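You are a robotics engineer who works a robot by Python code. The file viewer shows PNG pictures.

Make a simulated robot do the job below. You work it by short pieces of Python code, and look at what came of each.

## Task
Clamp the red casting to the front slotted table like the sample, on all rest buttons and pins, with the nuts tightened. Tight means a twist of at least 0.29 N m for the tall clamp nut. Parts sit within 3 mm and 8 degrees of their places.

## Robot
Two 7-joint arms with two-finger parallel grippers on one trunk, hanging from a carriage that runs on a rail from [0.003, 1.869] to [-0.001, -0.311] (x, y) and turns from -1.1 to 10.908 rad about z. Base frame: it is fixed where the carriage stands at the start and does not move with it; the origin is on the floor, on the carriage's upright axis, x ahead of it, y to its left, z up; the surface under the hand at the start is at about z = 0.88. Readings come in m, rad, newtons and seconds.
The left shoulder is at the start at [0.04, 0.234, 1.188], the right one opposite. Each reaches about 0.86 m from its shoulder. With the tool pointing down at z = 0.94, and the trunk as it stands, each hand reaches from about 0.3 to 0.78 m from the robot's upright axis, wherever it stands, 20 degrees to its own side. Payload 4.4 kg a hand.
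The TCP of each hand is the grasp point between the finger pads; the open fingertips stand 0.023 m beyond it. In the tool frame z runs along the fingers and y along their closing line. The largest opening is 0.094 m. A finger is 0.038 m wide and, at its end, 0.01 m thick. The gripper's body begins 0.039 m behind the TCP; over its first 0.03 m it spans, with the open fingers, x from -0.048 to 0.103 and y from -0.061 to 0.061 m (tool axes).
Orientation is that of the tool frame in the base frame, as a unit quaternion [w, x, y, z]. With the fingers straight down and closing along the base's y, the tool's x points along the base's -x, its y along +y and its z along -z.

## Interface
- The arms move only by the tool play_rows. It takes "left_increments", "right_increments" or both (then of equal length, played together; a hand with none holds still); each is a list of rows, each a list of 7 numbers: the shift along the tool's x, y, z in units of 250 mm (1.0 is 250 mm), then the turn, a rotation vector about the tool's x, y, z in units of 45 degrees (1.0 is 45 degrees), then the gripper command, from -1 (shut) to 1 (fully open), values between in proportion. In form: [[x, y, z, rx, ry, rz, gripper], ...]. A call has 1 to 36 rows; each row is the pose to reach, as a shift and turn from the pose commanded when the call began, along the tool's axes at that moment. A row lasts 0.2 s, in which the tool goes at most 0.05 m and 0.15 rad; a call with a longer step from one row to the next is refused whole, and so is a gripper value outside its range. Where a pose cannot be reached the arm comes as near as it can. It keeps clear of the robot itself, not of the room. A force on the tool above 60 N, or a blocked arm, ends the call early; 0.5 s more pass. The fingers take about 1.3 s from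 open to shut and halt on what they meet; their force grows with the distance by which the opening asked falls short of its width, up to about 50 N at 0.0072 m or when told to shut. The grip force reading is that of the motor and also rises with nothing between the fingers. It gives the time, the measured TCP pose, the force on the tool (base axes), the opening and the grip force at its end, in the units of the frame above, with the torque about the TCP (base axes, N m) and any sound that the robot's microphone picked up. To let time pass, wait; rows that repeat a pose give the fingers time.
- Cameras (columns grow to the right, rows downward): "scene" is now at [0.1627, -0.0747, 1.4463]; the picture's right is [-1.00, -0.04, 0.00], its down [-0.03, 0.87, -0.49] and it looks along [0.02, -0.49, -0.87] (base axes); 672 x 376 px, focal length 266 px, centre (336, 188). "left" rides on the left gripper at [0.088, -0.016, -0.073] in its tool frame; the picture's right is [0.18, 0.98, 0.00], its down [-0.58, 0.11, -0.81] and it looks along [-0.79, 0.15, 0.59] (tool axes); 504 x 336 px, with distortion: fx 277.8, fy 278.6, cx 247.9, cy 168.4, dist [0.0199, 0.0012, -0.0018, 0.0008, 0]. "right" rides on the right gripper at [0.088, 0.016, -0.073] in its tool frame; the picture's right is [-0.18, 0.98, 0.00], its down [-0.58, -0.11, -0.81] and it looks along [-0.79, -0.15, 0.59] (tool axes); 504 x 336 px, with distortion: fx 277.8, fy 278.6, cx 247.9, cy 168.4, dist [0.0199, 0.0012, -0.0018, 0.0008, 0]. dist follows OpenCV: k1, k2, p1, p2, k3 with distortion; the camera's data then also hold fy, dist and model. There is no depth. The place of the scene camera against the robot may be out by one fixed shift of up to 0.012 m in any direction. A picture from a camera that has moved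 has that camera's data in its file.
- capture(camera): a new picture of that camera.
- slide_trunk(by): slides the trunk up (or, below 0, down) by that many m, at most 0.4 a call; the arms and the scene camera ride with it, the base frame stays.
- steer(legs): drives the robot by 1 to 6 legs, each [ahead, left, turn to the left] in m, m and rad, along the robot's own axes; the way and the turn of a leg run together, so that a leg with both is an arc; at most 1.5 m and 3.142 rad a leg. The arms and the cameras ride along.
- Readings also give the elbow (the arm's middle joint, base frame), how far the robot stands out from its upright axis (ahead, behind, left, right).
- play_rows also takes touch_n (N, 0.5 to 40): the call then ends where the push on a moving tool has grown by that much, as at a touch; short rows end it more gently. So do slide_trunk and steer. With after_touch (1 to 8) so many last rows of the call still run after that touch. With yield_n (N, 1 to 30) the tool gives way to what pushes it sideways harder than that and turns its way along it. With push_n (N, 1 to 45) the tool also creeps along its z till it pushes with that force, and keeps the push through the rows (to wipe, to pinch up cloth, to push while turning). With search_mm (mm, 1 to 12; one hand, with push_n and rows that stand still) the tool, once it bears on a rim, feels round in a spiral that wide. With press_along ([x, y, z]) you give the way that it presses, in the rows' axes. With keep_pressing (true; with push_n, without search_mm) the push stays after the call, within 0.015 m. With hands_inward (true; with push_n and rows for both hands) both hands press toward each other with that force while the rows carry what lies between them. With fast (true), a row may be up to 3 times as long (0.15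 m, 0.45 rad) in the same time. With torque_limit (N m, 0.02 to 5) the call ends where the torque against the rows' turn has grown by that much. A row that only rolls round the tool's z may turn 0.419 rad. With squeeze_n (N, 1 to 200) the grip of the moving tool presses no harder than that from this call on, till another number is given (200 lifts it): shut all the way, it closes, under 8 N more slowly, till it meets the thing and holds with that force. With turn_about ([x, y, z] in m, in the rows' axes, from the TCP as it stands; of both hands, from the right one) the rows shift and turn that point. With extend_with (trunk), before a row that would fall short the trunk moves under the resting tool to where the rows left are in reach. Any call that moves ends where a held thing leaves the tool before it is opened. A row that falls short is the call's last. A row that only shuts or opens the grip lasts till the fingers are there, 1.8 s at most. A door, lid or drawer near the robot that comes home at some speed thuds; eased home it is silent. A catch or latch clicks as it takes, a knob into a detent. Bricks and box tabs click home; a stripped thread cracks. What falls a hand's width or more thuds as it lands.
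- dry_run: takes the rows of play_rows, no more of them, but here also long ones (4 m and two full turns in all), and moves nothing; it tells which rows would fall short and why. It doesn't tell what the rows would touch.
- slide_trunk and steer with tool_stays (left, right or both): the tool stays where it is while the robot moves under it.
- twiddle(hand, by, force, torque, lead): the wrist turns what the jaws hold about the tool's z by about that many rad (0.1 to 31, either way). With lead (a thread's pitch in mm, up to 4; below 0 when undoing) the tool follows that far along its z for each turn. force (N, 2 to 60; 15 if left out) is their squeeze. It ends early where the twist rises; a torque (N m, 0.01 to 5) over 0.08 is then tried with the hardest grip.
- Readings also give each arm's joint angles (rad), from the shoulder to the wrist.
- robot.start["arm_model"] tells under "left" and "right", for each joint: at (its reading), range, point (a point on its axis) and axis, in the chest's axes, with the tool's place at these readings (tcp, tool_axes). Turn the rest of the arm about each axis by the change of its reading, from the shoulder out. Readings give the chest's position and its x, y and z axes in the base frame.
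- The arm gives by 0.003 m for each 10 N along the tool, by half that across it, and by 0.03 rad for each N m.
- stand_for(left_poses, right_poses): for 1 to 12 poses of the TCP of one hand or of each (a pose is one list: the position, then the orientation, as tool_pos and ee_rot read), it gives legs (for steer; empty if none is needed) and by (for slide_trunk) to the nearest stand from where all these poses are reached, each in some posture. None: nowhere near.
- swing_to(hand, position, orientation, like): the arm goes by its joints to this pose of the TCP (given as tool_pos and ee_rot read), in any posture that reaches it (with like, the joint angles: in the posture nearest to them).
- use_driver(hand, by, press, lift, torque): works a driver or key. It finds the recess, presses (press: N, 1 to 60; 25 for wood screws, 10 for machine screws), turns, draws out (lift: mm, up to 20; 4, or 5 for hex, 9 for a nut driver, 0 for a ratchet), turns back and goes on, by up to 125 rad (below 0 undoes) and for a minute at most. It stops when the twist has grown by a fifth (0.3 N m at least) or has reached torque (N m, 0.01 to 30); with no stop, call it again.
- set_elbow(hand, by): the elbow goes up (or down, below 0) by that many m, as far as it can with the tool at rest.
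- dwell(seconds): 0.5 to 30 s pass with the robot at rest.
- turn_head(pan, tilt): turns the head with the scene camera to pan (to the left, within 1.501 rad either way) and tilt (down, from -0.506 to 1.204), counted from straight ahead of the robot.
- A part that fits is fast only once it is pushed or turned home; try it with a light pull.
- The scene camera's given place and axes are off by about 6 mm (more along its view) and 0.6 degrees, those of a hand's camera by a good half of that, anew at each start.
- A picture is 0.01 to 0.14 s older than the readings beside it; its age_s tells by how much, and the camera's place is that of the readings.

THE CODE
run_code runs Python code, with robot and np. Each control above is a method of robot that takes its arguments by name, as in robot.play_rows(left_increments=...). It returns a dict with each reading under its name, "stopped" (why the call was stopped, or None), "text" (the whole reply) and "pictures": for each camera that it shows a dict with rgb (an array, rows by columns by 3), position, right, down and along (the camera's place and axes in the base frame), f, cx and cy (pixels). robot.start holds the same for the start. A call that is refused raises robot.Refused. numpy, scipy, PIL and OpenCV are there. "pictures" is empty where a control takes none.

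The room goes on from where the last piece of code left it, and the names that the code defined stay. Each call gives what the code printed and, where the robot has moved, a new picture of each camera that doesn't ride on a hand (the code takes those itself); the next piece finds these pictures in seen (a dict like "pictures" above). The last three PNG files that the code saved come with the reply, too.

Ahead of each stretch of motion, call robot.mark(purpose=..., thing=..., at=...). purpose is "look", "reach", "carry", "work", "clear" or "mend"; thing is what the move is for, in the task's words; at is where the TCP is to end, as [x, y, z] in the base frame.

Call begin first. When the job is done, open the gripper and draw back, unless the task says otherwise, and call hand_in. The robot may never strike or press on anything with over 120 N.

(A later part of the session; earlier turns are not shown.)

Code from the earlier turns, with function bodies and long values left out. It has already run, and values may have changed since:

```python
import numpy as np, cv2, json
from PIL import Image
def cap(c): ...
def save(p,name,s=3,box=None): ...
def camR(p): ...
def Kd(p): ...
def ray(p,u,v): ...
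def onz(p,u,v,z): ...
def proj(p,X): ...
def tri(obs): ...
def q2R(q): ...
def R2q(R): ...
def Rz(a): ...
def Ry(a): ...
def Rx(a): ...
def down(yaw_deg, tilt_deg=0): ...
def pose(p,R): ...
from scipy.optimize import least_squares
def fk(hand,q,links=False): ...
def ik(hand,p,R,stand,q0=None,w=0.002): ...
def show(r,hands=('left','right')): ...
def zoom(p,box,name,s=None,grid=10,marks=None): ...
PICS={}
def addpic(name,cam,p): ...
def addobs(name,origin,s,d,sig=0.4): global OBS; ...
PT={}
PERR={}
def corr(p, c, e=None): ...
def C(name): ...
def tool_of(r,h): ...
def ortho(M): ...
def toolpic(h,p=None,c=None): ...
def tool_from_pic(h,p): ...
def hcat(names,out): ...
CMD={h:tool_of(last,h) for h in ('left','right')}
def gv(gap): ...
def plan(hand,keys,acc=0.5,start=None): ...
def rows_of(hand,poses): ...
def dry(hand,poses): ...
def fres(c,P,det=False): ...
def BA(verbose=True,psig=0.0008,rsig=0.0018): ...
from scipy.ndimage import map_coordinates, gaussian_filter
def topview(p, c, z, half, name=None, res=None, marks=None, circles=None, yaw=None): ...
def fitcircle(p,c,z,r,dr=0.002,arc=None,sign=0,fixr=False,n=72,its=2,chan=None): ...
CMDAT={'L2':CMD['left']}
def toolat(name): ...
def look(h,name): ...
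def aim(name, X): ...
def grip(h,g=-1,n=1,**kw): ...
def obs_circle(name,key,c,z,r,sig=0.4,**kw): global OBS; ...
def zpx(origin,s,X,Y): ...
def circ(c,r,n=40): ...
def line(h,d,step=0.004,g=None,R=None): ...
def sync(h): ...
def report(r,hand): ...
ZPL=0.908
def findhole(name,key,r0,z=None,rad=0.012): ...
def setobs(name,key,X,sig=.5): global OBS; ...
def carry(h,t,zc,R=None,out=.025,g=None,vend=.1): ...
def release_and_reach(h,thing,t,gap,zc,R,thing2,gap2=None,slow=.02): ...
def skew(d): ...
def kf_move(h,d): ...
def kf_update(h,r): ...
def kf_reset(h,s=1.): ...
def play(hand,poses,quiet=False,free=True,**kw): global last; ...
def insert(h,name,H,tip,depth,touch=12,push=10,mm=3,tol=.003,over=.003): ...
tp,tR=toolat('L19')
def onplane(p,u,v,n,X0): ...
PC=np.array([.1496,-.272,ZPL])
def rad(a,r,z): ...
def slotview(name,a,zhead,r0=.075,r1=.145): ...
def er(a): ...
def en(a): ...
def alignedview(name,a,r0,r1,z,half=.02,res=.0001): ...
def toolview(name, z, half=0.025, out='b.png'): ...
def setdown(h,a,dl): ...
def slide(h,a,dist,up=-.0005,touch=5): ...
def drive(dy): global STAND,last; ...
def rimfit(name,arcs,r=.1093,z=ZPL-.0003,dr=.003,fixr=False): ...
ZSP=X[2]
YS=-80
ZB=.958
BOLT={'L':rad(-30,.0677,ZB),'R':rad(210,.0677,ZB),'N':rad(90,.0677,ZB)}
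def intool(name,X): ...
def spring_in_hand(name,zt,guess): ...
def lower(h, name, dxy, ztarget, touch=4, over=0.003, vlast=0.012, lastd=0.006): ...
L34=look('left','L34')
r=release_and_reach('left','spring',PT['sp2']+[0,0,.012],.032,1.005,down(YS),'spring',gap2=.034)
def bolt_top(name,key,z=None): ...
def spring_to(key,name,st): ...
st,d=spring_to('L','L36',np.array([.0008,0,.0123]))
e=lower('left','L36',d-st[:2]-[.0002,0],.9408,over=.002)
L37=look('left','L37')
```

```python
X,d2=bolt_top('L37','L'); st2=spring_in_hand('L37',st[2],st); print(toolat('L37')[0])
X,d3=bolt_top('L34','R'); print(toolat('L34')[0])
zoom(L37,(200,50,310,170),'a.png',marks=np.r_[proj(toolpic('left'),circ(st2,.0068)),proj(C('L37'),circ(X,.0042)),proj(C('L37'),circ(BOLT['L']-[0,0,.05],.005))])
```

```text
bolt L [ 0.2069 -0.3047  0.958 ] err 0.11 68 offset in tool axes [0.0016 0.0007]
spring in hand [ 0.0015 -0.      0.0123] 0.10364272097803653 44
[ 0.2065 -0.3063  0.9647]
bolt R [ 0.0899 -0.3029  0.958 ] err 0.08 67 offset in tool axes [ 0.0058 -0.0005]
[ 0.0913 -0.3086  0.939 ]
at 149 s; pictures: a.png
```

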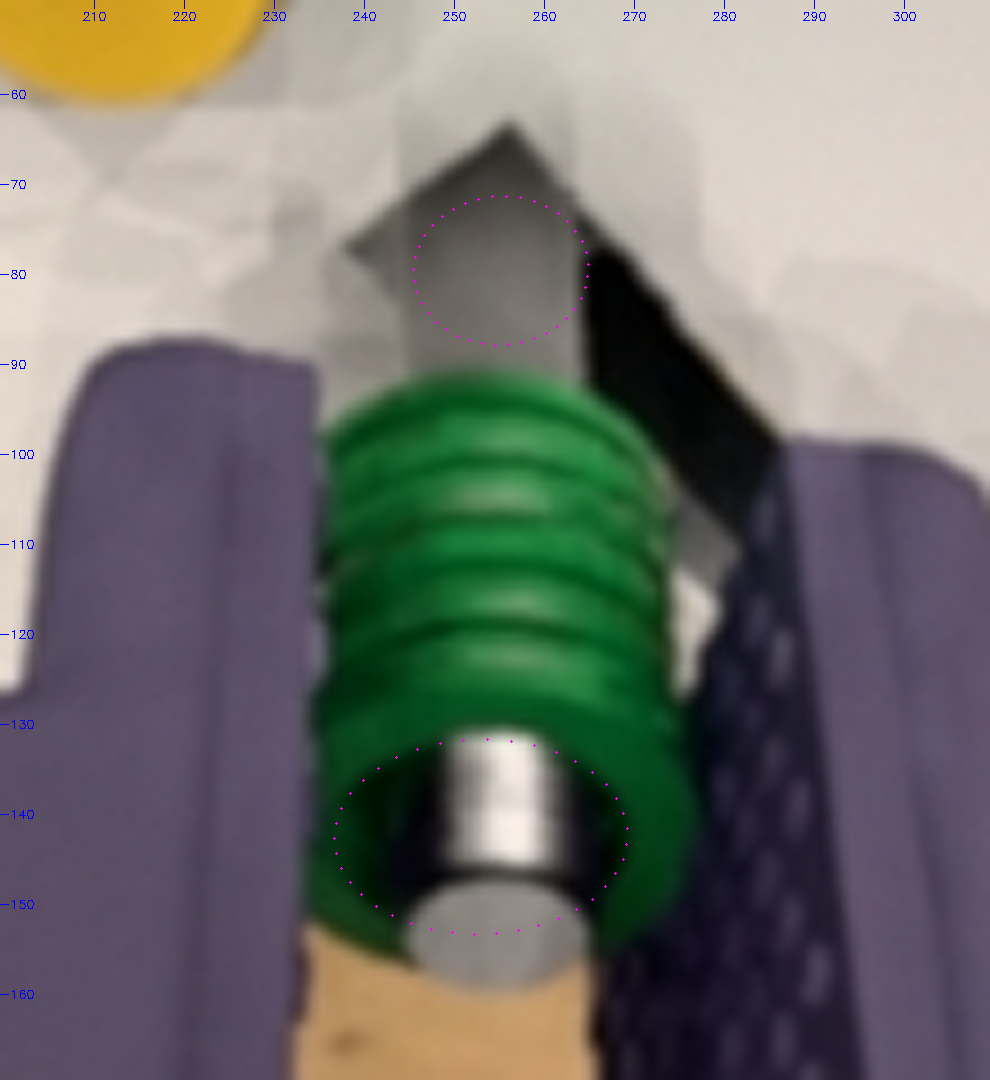

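```python
tp,tR=toolat('L37'); c=CMD['left'][0]+tR@np.array([.0002,.0008,0])
r=play('left',plan('left',[dict(p=c,v=.005,r=0),dict(p=c-[0,0,.021],v=.025,r=0),dict(p=c-[0,0,.026],v=.012)]),touch_n=5,free=False)
e=r['left_tool_pos'][2]-.9408; print(e)
L37b=look('left','L37b'); zoom(L37b,(130,0,400,230),'c.png',s=3)
assert abs(e)<.003
r=release_and_reach('left','spring',PT['sp1']+[0,0,.012],.032,1.005,down(YS),'spring',gap2=.034)
L38=look('left','L38'); tp,tR=toolat('L38'); zt=(tp[2]+r['left_tool_pos'][2])/2-ZSP; print(tp,zt); toolview('L38',ZSP)
st=spring_in_hand('L38',zt,intool('L38',PT['sp1']))
if abs(st[0])<.005 and abs(st[1])<.003:
    st,d=spring_to('N','L39',st*[1,0,1])
```

```text
left t 150.6 stop: None | pos [ 0.2079 -0.3081  0.9425] meas-cmd mm [ 0.  -0.9  4. ] rot mrad [ 1.4  1.7 -0. ] | F [1.1, 0.7, 4.9] T [0.04, -0.01, 0.01] gap 0.0191 grip 11.1 j7 1.004
0.0017000000000000348
left t 155.9 stop: None | pos [ 0.4708 -0.1988  0.9108] meas-cmd mm [ 0.9  0.1 -1.9] rot mrad [-2.6 -3.1 -6. ] | F [-0.1, 0.0, 0.8] T [0.01, 0.01, 0.03] gap 0.0358 grip 0.0 j7 0.571
[ 0.4697 -0.1996  0.9105] 0.009892105706307497
spring in hand [-0.001   0.0009  0.0099] 0.15928610063278098 72
left t 157.5 stop: None | pos [ 0.4709 -0.1988  0.9106] meas-cmd mm [ 0.6  0.1 -1.4] rot mrad [-2.2 -3.1 -5.3] | F [-0.8, 0.3, 0.0] T [0.02, 0.01, -0.02] gap 0.0192 grip 13.2 j7 0.571
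  + left_mean force [0.0, 0.04, 0.03]
left t 160.4 stop: None | pos [ 0.1507 -0.2044  1.0129] meas-cmd mm [ 1.3 -1.1 -1. ] rot mrad [ 0.7 -2.9 -2.5] | F [0.7, -0.2, 0.1] T [0.01, 0.0, 0.01] gap 0.0192 grip 13.2 j7 1.384
spring in hand [-0.0012  0.0001  0.0099] 0.15817828300762787 65
bolt N [ 0.1467 -0.2027  0.958 ] err 0.06 72 offset in tool axes [ 0.001  -0.0012]
at 160 s; pictures: scene, c.png, b.png, a.png
```

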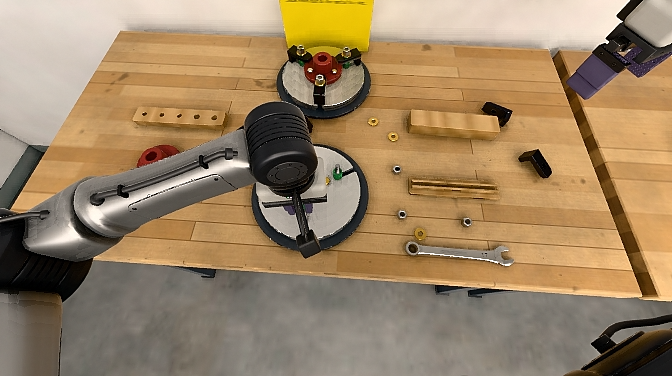

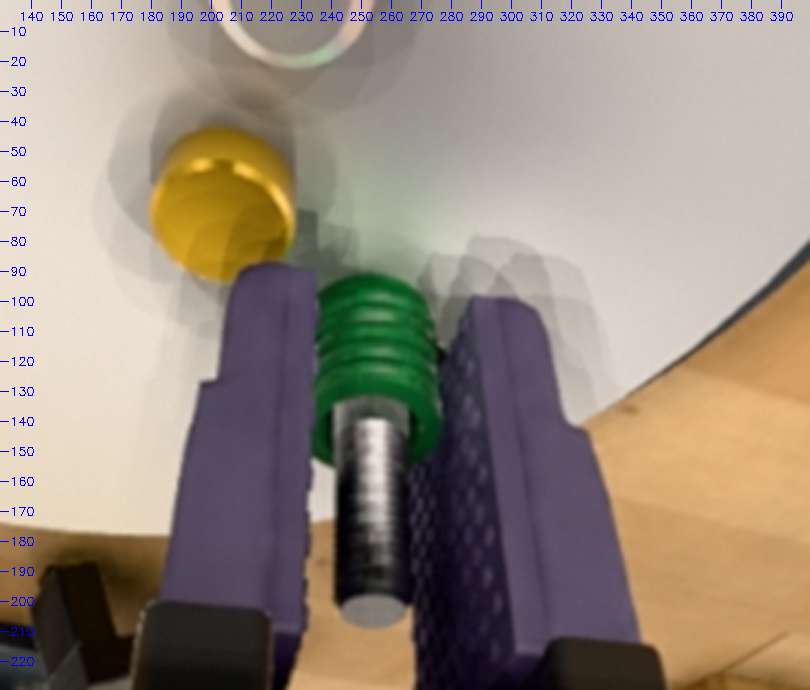

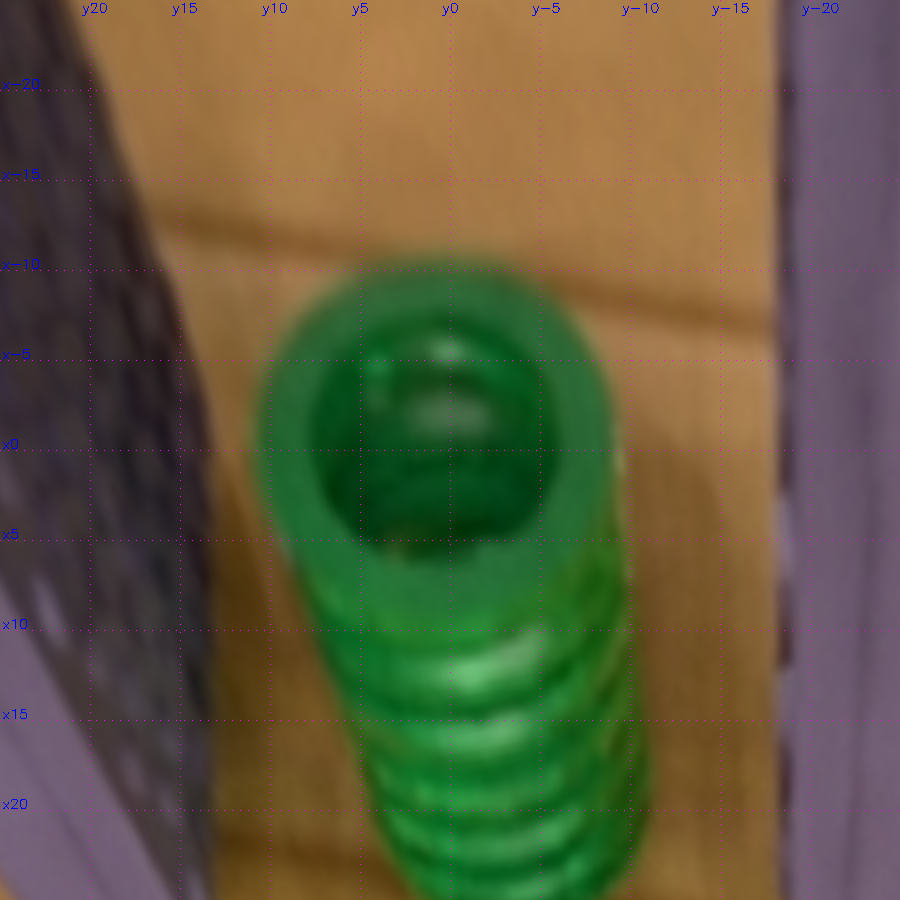

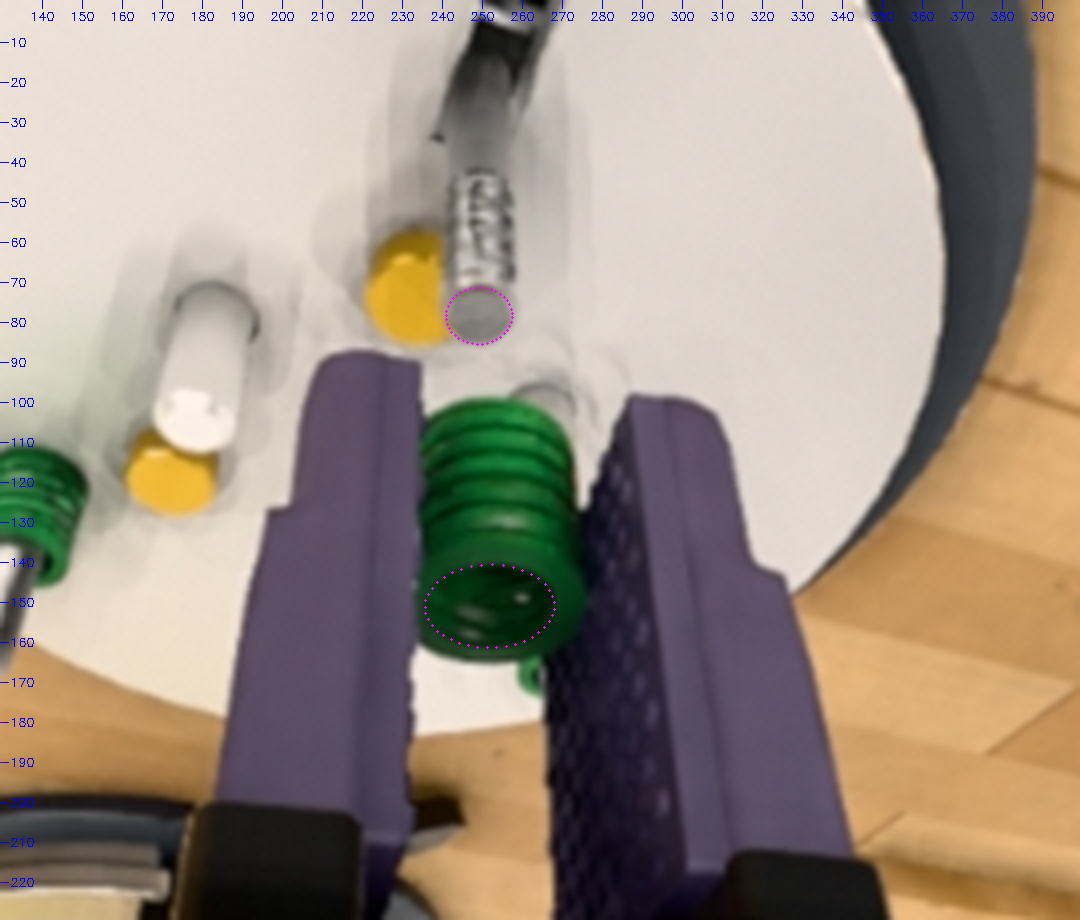

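```python
e=lower('left','L39',d-st[:2],.9388,over=.002,touch=5)
L40=look('left','L40'); zoom(L40,(60,0,460,240),'a.png',s=3)
ims=[topview(C(n),[.5075,-.322],.893,.07) for n in ('S1','S4')]
Image.fromarray(np.concatenate(ims,1)).save('e.png')
Image.fromarray(np.concatenate([np.concatenate([PICS[a][1]['rgb'],PICS[b][1]['rgb'],PICS[c][1]['rgb']],1) for a,b,c in (('L32','L35','L38'),('L36','L39','L25'))],0)).save('b.png')
```

```text
left t 162.3 stop: stopped in row 7 (left hand): the force on the tool changed by as much as was asked; the commanded pose now lies on the row's line, as far along as the tool got | pos [ 0.1483 -0.201   0.9879] meas-cmd mm [0.2 0.7 0. ] rot mrad [-1.  -1.3 -2.4] | F [-0.1, 0.2, 0.0] T [0.01, -0.01, -0.03] gap 0.0192 grip 13.1 j7 1.391
z 0.9879 want 0.9388
at 162 s; pictures: scene, a.png, e.png, b.png
```

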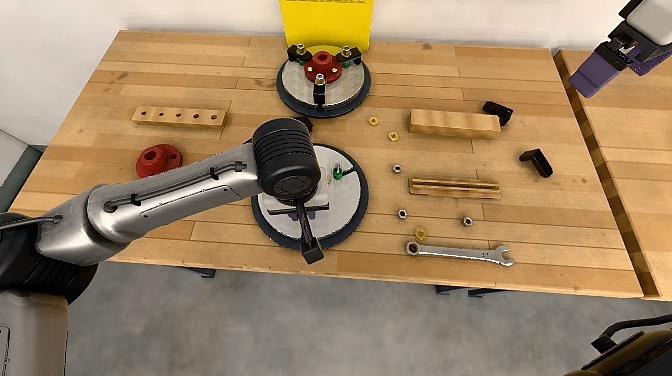

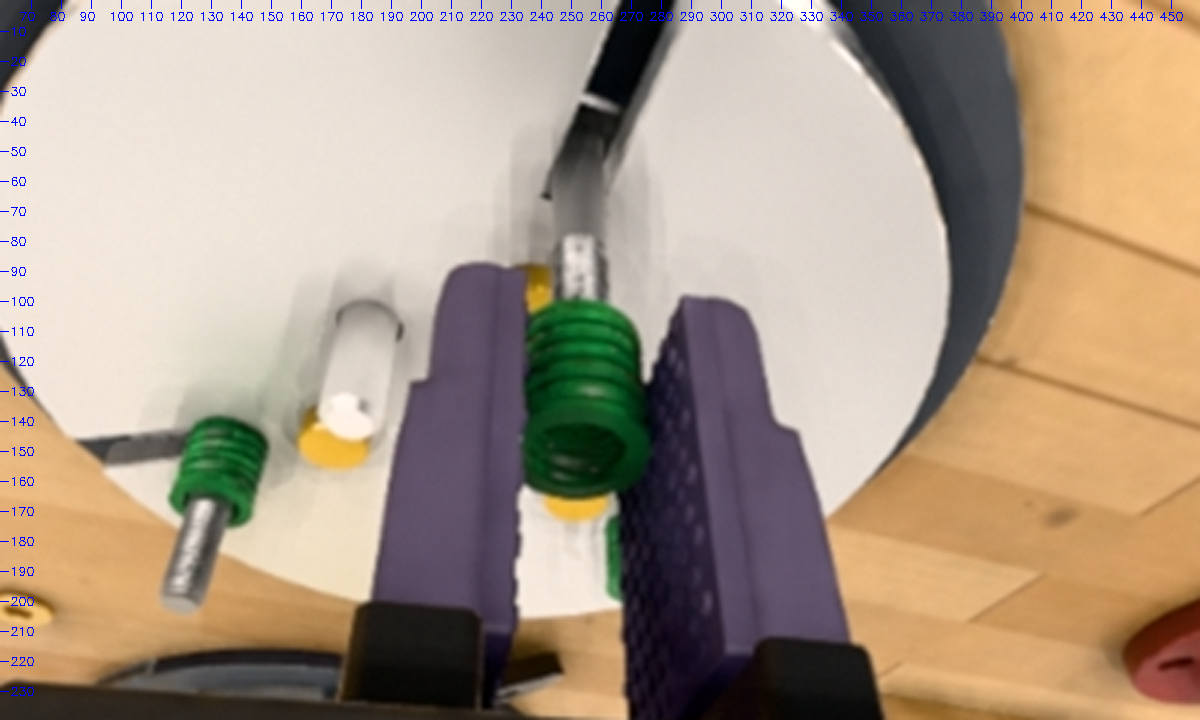

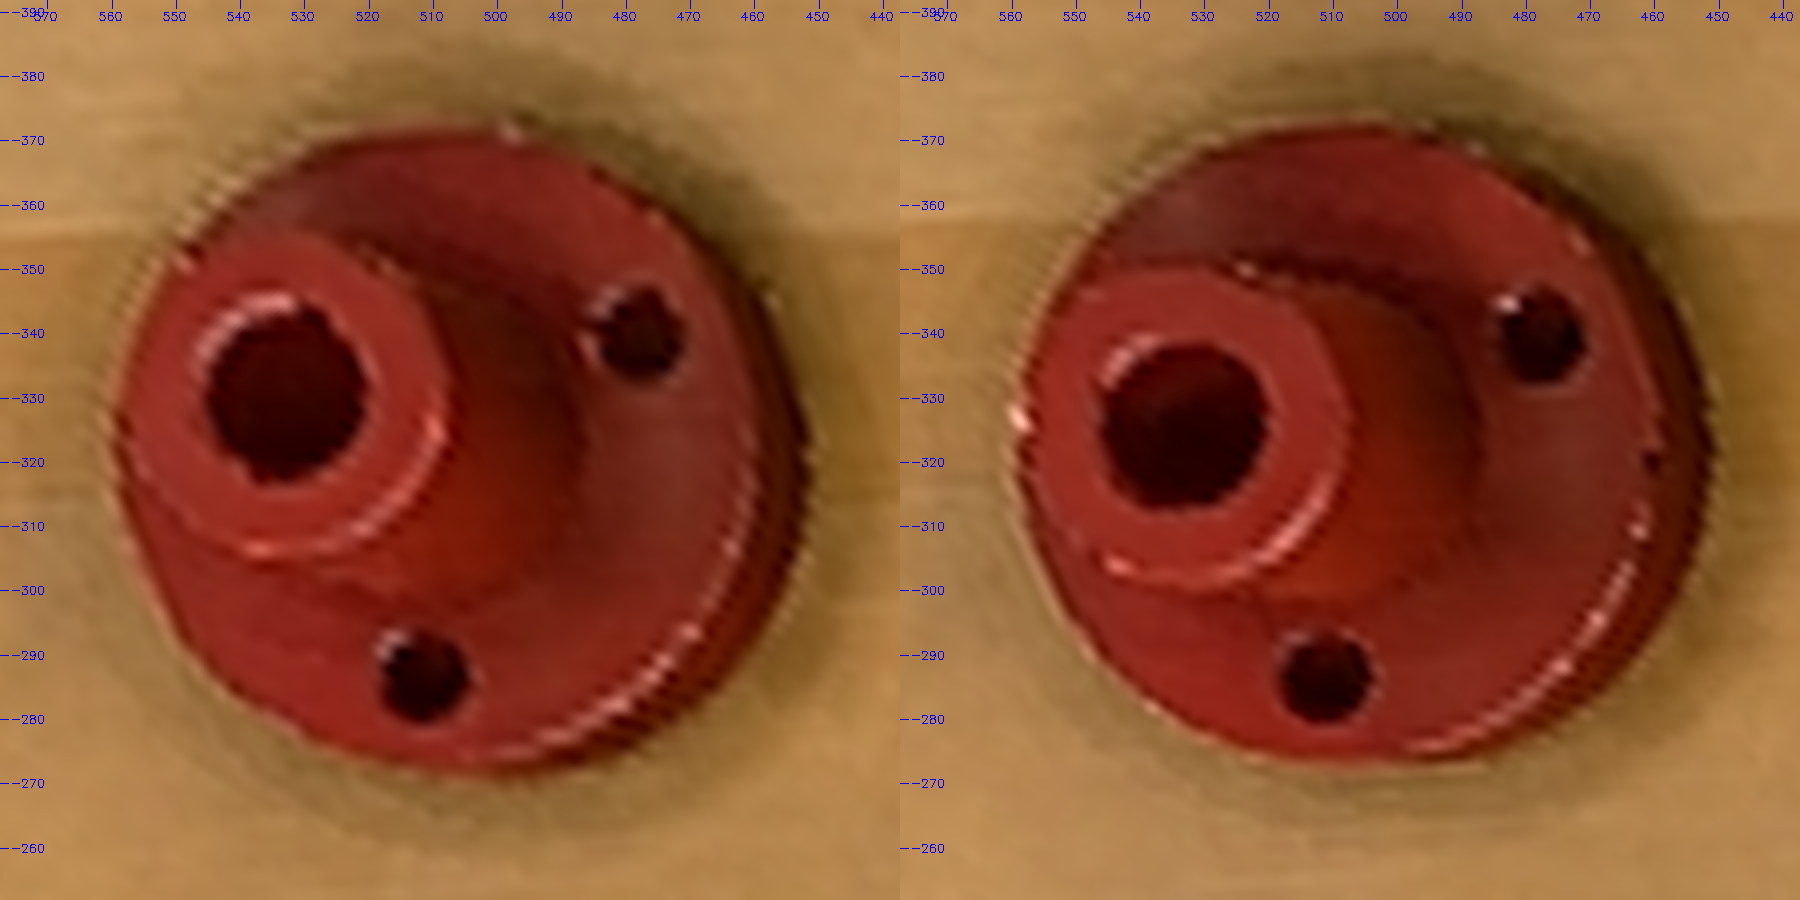

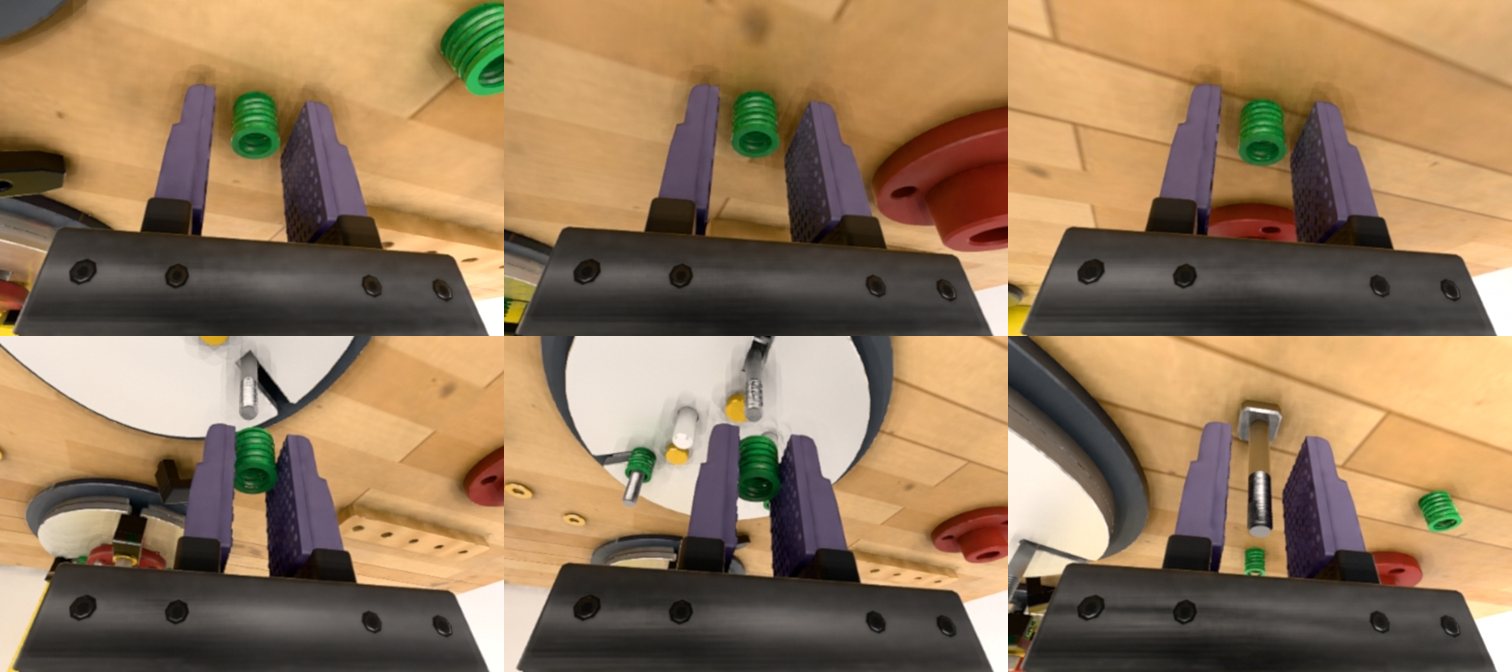

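```python
RPL=.1101
def register(name,dr=.004,verbose=True,arcs=None):
    """shift the picture's pose so that the plate's rim matches the model"""
    PERR[name]=np.zeros(6); tot=np.zeros(3)
    for it in range(3):
        p=C(name); rgb=p['rgb'].astype(float); img=gaussian_filter(rgb[...,2],.5); UV=[]
        for a in np.arange(0,360,1.5):
            if min(abs((a-s+180)%360-180) for s in (90,210,330))<7: continue
            if arcs and not any((a-a0)%360<=(a1-a0) for a0,a1 in arcs): continue
            rs=np.linspace(RPL-dr,RPL+dr,81); X=PC+rs[:,None]*er(a)-[0,0,.0003]
            if ((X[40]-p['position'])@p['along'])<.03: continue
            uv=proj(p,X)
            if uv.min()<2 or uv[:,0].max()>p['rgb'].shape[1]-3 or uv[:,1].max()>(215 if p['rgb'].shape[1]==504 else 370): continue
            v=map_coordinates(img,[uv[:,1],uv[:,0]],order=3); g=np.gradient(v); j=g.argmin()
            ui=uv[max(j-20,0)]; ci=rgb[int(round(ui[1])),int(round(ui[0]))]
            if 3<j<77 and v[max(j-20,0)]>125 and v[max(j-20,0)]-v[min(j+20,80)]>35 and ci[2]>.72*ci[0] and ci[1]>.85*ci[2]: UV.append(uv[j])
        if len(UV)<10: print(name,'no rim'); return
        rays=np.array([ray(p,*u) for u in UV]); o=np.array(p['position'])
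        def f(x):
            oo=o+x; E=oo+rays*((ZPL-.0003-oo[2])/rays[:,2])[:,None]
            return np.r_[(np.linalg.norm(E[:,:2]-PC[:2],axis=1)-RPL)/2e-4,(x+tot)/1.5e-3]
        s=least_squares(f,np.zeros(3),loss='cauchy',f_scale=1.,x_scale=1e-3); tot=tot+s.x; PERR[name]=np.r_[tot,0,0,0]; dr=max(dr*.6,.002)
    if verbose: print(name,'shift mm',np.round(tot*1e3,2),'n',len(UV),'res mm',round(np.median(np.abs(s.fun))*.2,2),'tool',toolat(name)[0])
for n in ('L33','L34','L36','L37','L37b','L39','L40','L31'): register(n)
for n,k in (('L33','R'),('L34','R'),('L40','R'),('L36','L'),('L37','L'),('L37b','L'),('L39','N')):
    X,_=bolt_top(n,k); setobs_=proj(C(n),X)[0]; globals().setdefault('BT',{}).setdefault(k,[]).append((C(n),*setobs_))
for k in 'RL': print(k,tri(BT[k][-3:]))
zoom(L40,(210,30,300,175),'a.png',marks=np.r_[proj(toolpic('left'),circ(st,.0068)),proj(toolpic('left'),circ(st+[0,0,.02],.01))])
```

```text
L33 shift mm [ 0.31 -0.32 -0.65] n 52 res mm 0.05 tool [ 0.0918 -0.3082  1.0145]
L34 shift mm [ 0.12 -1.78  0.33] n 42 res mm 0.08 tool [ 0.0914 -0.3103  0.9394]
L36 shift mm [ 0.63 -0.09  0.18] n 73 res mm 0.05 tool [ 0.2099 -0.3056  1.0157]
L37 shift mm [ 1.33 -1.17 -0.4 ] n 62 res mm 0.06 tool [ 0.2078 -0.3075  0.9643]
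L37b shift mm [ 0.6  -0.69  1.  ] n 62 res mm 0.09 tool [ 0.2082 -0.3077  0.9413]
L39 shift mm [ 2.49 -1.27 -0.97] n 115 res mm 0.11 tool [ 0.1505 -0.2048  1.0127]
L40 shift mm [ 1.48  0.1  -1.28] n 127 res mm 0.14 tool [ 0.1472 -0.2013  0.9868]
L31 shift mm [ 0.54 -2.27 -0.02] n 121 res mm 0.1 tool [ 0.1489 -0.2025  0.944 ]
bolt R [ 0.0907 -0.3054  0.958 ] err 0.05 72 offset in tool axes [ 0.003  -0.0006]
bolt R [ 0.0902 -0.3053  0.958 ] err 0.08 67 offset in tool axes [ 0.0052 -0.0003]
bolt R [ 0.091  -0.3052  0.958 ] err 0.09 72 offset in tool axes [-0.0928 -0.073 ]
bolt L [ 0.2081 -0.3053  0.958 ] err 0.05 72 offset in tool axes [ 0.0006 -0.0018]
bolt L [ 0.208  -0.3054  0.958 ] err 0.12 68 offset in tool axes [0.0021 0.0006]
bolt L [ 0.2079 -0.3055  0.958 ] err 0.14 68 offset in tool axes [0.0023 0.0001]
bolt N [ 0.1489 -0.2033  0.958 ] err 0.06 72 offset in tool axes [ 0.0017 -0.0014]
R (array([ 0.0907, -0.3059,  0.9576]), [array([-0.2,  0.3]), array([ 0.7, -0.1]), array([-0.2, -0.1])])
L (array([ 0.208 , -0.3053,  0.9581]), [array([-0.2,  0. ]), array([-0.1,  0. ]), array([ 0.3, -0. ])])
at 162 s; pictures: a.png
```

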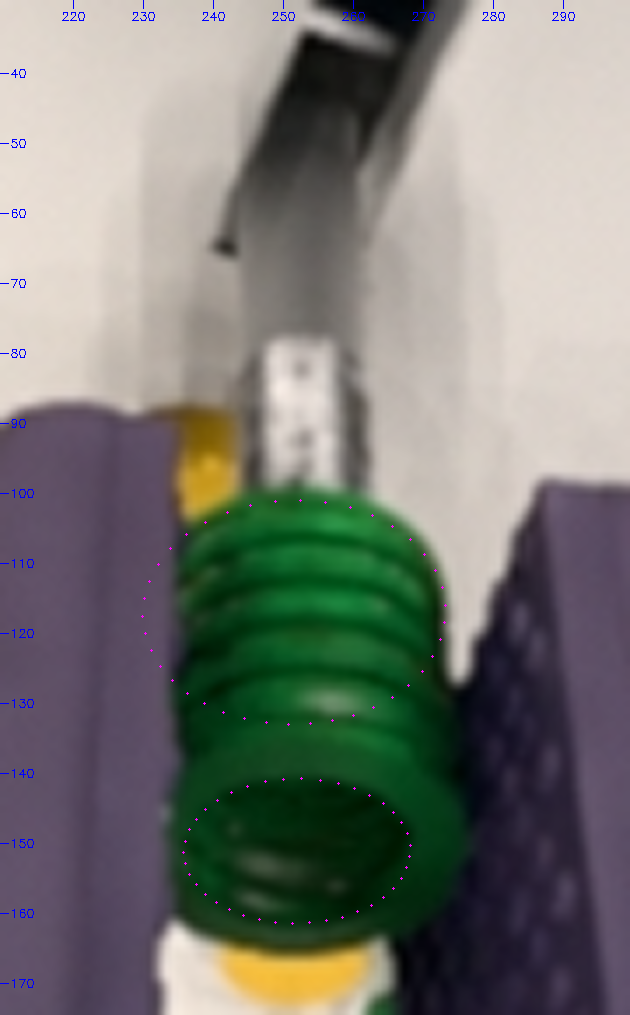

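```python
BOLT={'L':np.array([.2080,-.3054,ZB]),'R':np.array([.0907,-.3055,ZB]),'N':np.array([.1489,-.2033,ZB])}
tp,tR=toolat('L40'); c=CMD['left'][0]+tR@np.array([-.0011,.0009,0])+[0,0,.0005]
r=play('left',plan('left',[dict(p=c,v=.005,r=0),dict(p=c-[0,0,.046],v=.025,r=0),dict(p=c-[0,0,.0515],v=.012)]),touch_n=5,free=False)
e=r['left_tool_pos'][2]-.9388; print(e)
L41=look('left','L41'); register('L41'); zoom(L41,(60,0,460,240),'a.png',s=3)
```

```text
left t 165.9 stop: stopped in row 14 (left hand): the force on the tool changed by as much as was asked; the commanded pose now lies on the row's line, as far along as the tool got | pos [ 0.1487 -0.2021  0.9386] meas-cmd mm [-0.5  0.5  0. ] rot mrad [-1.  -1.3 -2.4] | F [0.3, -0.2, 0.2] T [-0.01, 0.03, 0.01] gap 0.0192 grip 13.2 j7 1.361
-0.00019999999999997797
L41 shift mm [ 0.33 -1.09 -0.29] n 100 res mm 0.09 tool [ 0.1482 -0.2032  0.9378]
at 166 s; pictures: scene, a.png
```

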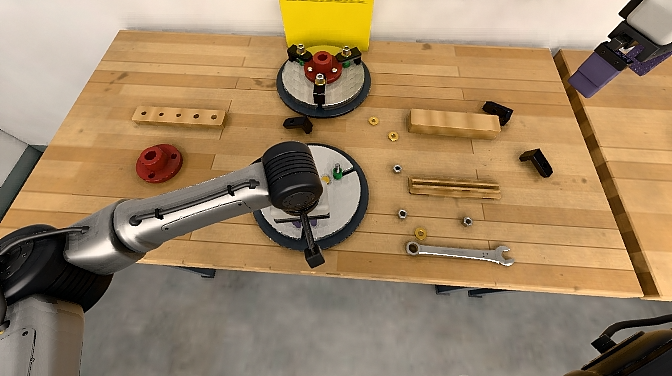

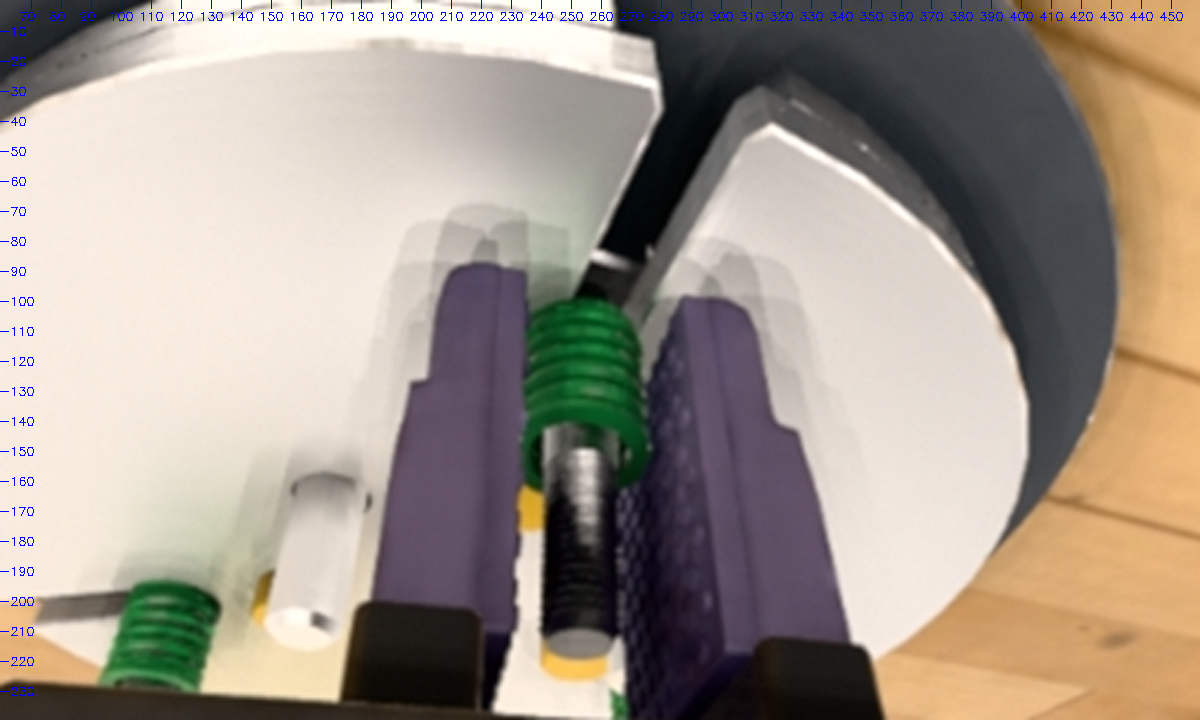

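```python
r=release_and_reach('left','spring',[.5092,-.3228,.930],.032,1.005,down(-32.5),'red casting',gap2=.066,slow=.025)
L42=look('left','L42'); print(toolat('L42')[0]); zoom(L42,(60,0,460,240),'a.png',s=3); toolview('L42',.8925,.06,'b.png'); toolview('L42',.9225,.03,'c.png')
```

```text
left t 170.7 stop: None | pos [ 0.5094 -0.3239  0.929 ] meas-cmd mm [ 0.2 -1.1 -1. ] rot mrad [ 3.8 -1.1 -0.4] | F [-0.3, 0.3, 0.3] T [-0.01, 0.02, -0.01] gap 0.0658 grip 0.0 j7 1.094
[ 0.5091 -0.3229  0.9285]
at 171 s; pictures: scene, a.png, b.png, c.png
```

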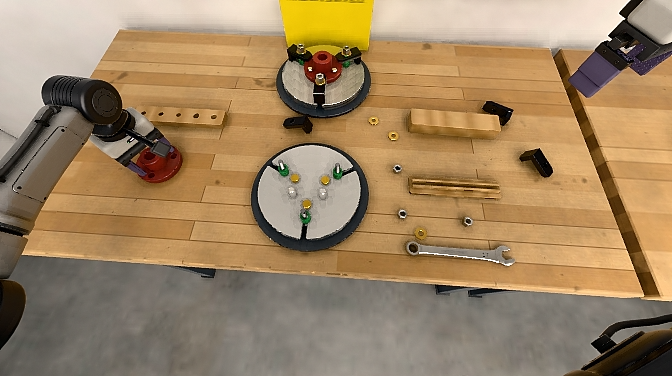

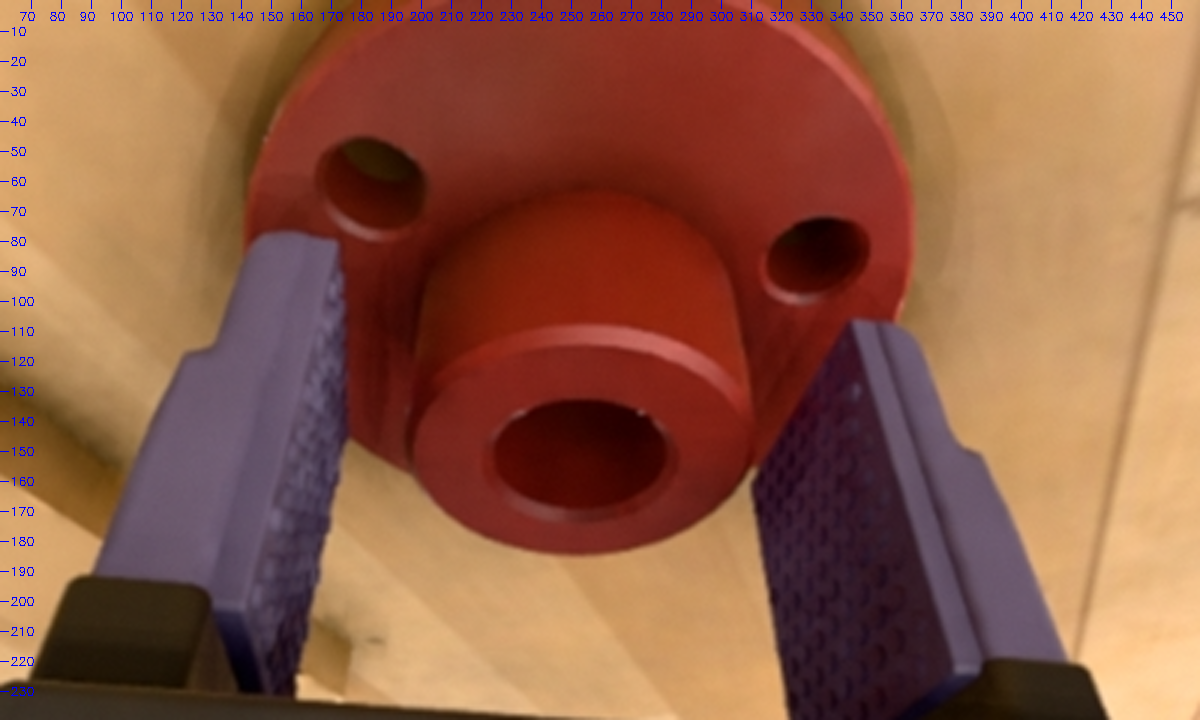

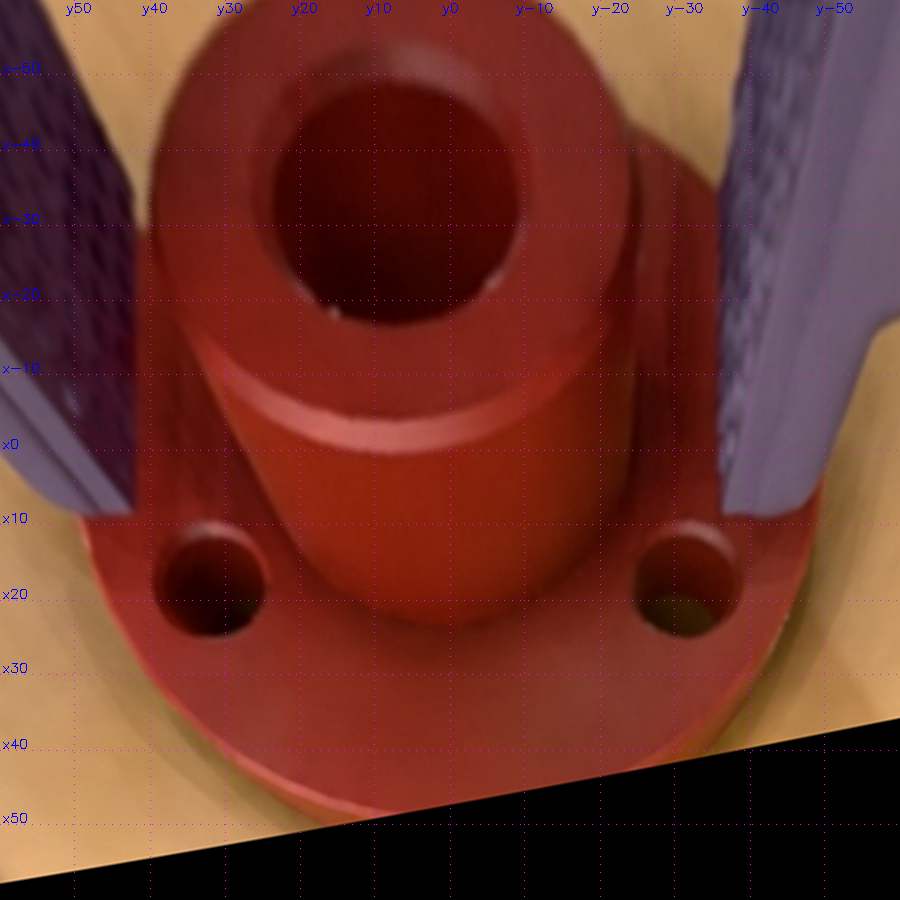

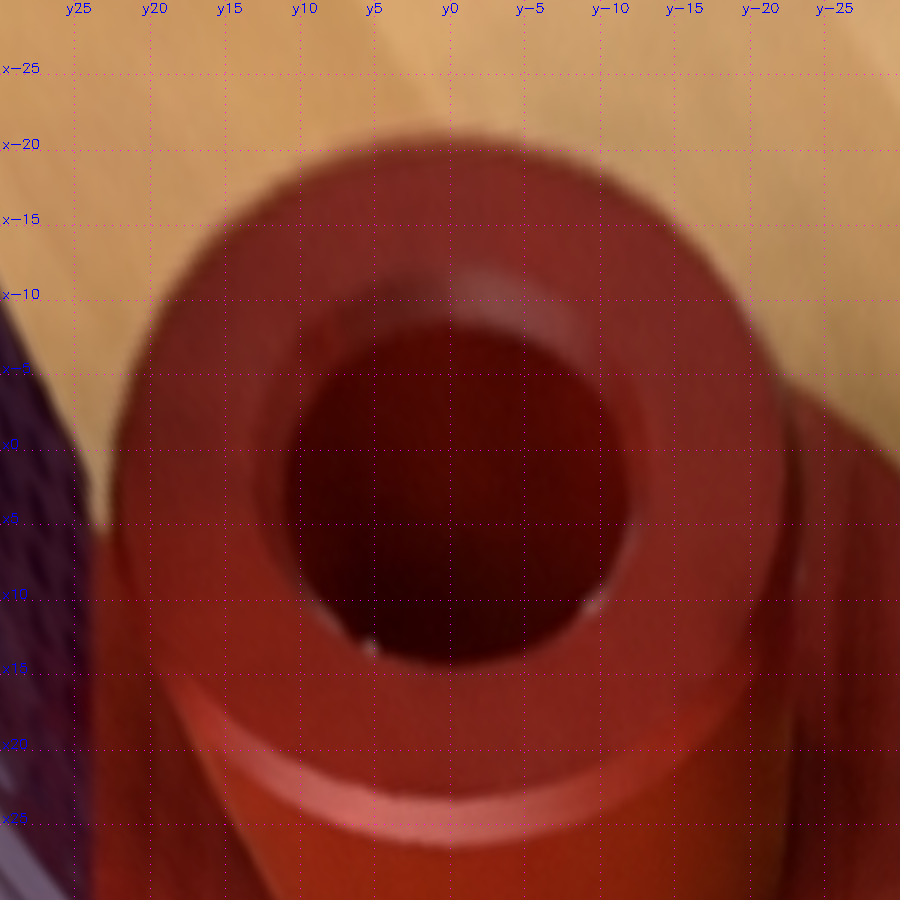

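```python
r=grip('left',free=False,squeeze_n=200); assert 0.040<r['left_finger_gap']<0.048
robot.mark(purpose='carry',thing='red casting',at=[.1496,-.272,.9645])
p0=CMD['left'][0]; t=np.array([.1496,-.2724,.9935])
ps=plan('left',[dict(p=[p0[0],p0[1],1.035],v=.15,r=.05),dict(p=[t[0],t[1],1.035],R=down(-90),v=.2,r=.018),dict(p=t,v=.06)])
r=play('left',ps,free=False)
L43=look('left','L43'); register('L43'); zoom(L43,(0,0,504,240),'a.png',s=3)
```

```text
left t 171.9 stop: None | pos [ 0.5094 -0.3237  0.929 ] meas-cmd mm [ 0.1 -0.4 -0.5] rot mrad [ 3.4 -1.2 -0.1] | F [-0.2, 0.4, 0.0] T [0.02, 0.03, 0.0] gap 0.0478 grip 49.7 j7 1.094
  + left_mean force [0.19, 0.17, 0.11]
left t 176.5 stop: None | pos [ 0.1494 -0.2736  0.992 ] meas-cmd mm [-0.2 -1.2 -1.5] rot mrad [ 0.  -2.8  2.8] | F [-0.4, -0.3, -10.0] T [0.02, 0.01, 0.02] gap 0.0478 grip 49.7 j7 1.035
L43 shift mm [ 0.83 -1.02 -0.82] n 51 res mm 0.07 tool [ 0.1496 -0.2732  0.9922]
at 176 s; pictures: scene, a.png
```

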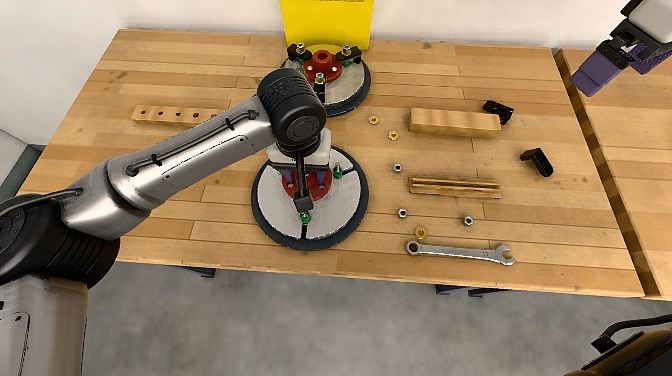

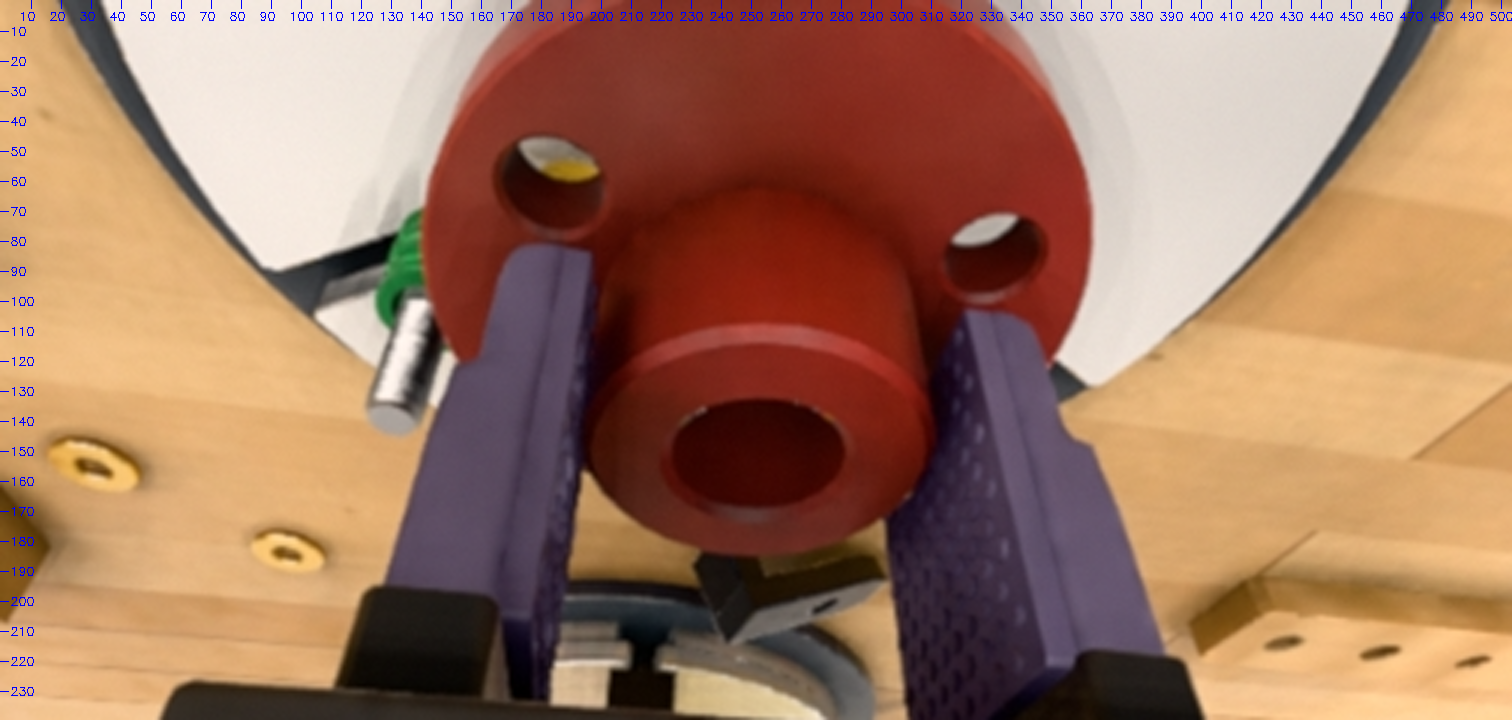

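```python
for n in ('L21','L24','L27','L13','L17','L20','L10'): register(n)
def pin_top(name,c,z=.938):
    p=C(name); v=np.r_[c,z]-p['position']; a=np.degrees(np.arctan2(v[1],v[0]))
    X,rr,e,n=fitcircle(p,np.r_[c,z],z,.005,dr=.0015,arc=(a-80,a+80),fixr=True,its=3); print(name,X,round(e,2),n); return (p,*proj(p,X)[0])
oo=[pin_top(n,[.1185,-.254]) for n in ('L21','L39','L40','L41','L31')]; print(tri(oo))
for n,k in (('L13','pR'),('L17','pR'),('L10','pR'),('L20','pL'),('L10','pL'),('L17','pL')): findhole(n,k,.0068)
bolt_top('L43','R')
tp,tR=toolat('L43'); zf=tp[2]-.0345; print('flange top',zf,'yaw',np.degrees(np.arctan2(-tR[1,0],-tR[0,0])))
HH=[]
for y in (-.0312,.0312):
    g=tp+tR@np.array([.0183,y,.0345]); v=g-C('L43')['position']; a=np.degrees(np.arctan2(v[1],v[0]))
    X,rr,e,n=fitcircle(C('L43'),g,zf,.0076,dr=.0008,arc=(a+90,a+270),fixr=True); print(X,rr,e,n); HH.append(X)
print(np.linalg.norm(HH[0]-HH[1]),(HH[0]+HH[1])/2)
topview(C('L43'),[.1496,-.254],zf,.045,'a.png',circles=[(*h[:2],.0076) for h in HH],marks=[[.1496-.0312,-.254],[.1496+.0312,-.254]])
```

```text
L21 shift mm [ 0.41 -0.08 -0.02] n 77 res mm 0.15 tool [ 0.1816 -0.254   0.9429]
L24 shift mm [ 0.8  -0.91 -0.28] n 65 res mm 0.08 tool [ 0.2092 -0.3071  0.9444]
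L27 shift mm [ 1.35 -0.74  0.65] n 66 res mm 0.06 tool [ 0.0919 -0.3055  0.9464]
L13 shift mm [-0.96 -0.11  0.19] n 100 res mm 0.16 tool [ 0.149  -0.2339  0.9711]
L17 shift mm [-1.11 -0.03 -0.36] n 113 res mm 0.1 tool [ 0.1191 -0.2527  0.9791]
L20 shift mm [0.05 0.04 0.06] n 87 res mm 0.1 tool [ 0.1778 -0.2549  0.9826]
L10 shift mm [-0.57  0.04  0.06] n 74 res mm 0.1 tool [ 0.1155 -0.2917  0.9698]
L21 [ 0.118 -0.253  0.938] 0.1 72
L39 [ 0.118  -0.2536  0.938 ] 0.07 66
L40 [ 0.1179 -0.2532  0.938 ] 0.1 66
L41 [ 0.118  -0.2532  0.938 ] 0.1 72
L31 [ 0.1178 -0.2532  0.938 ] 0.12 71
(array([ 0.1179, -0.2533,  0.938 ]), [array([-0.5,  0.6]), array([-0. , -0.4]), array([0.1, 0.1]), array([-0.1, -0. ]), array([0.2, 0. ])])
pR hole at [ 0.1177 -0.2534  0.908 ] r 6.71 err 0.11 was [ 0.1187 -0.254   0.9078]
pR hole at [ 0.1181 -0.2537  0.908 ] r 6.6 err 0.11 was [ 0.1187 -0.254   0.9078]
pR hole at [ 0.1181 -0.2543  0.908 ] r 6.54 err 0.03 was [ 0.1187 -0.254   0.9078]
pL hole at [ 0.1804 -0.2535  0.908 ] r 6.59 err 0.09 was [ 0.1804 -0.2535  0.9078]
pL hole at [ 0.1803 -0.2541  0.908 ] r 6.51 err 0.09 was [ 0.1804 -0.2535  0.9078]
pL hole at [ 0.1805 -0.2537  0.908 ] r 6.49 err 0.09 was [ 0.1804 -0.2535  0.9078]
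bolt R [ 0.0908 -0.3056  0.958 ] err 0.12 72 offset in tool axes [-0.0323 -0.0589]
flange top 0.9577194184330887 yaw -89.87533240367232
[ 0.1182 -0.255   0.9577] 0.0076 0.0927052167993235 63
[ 0.1806 -0.2545  0.9577] 0.0076 0.06302763247231996 64
0.062397064187722 [ 0.1494 -0.2548  0.9577]
at 176 s; pictures: a.png
```

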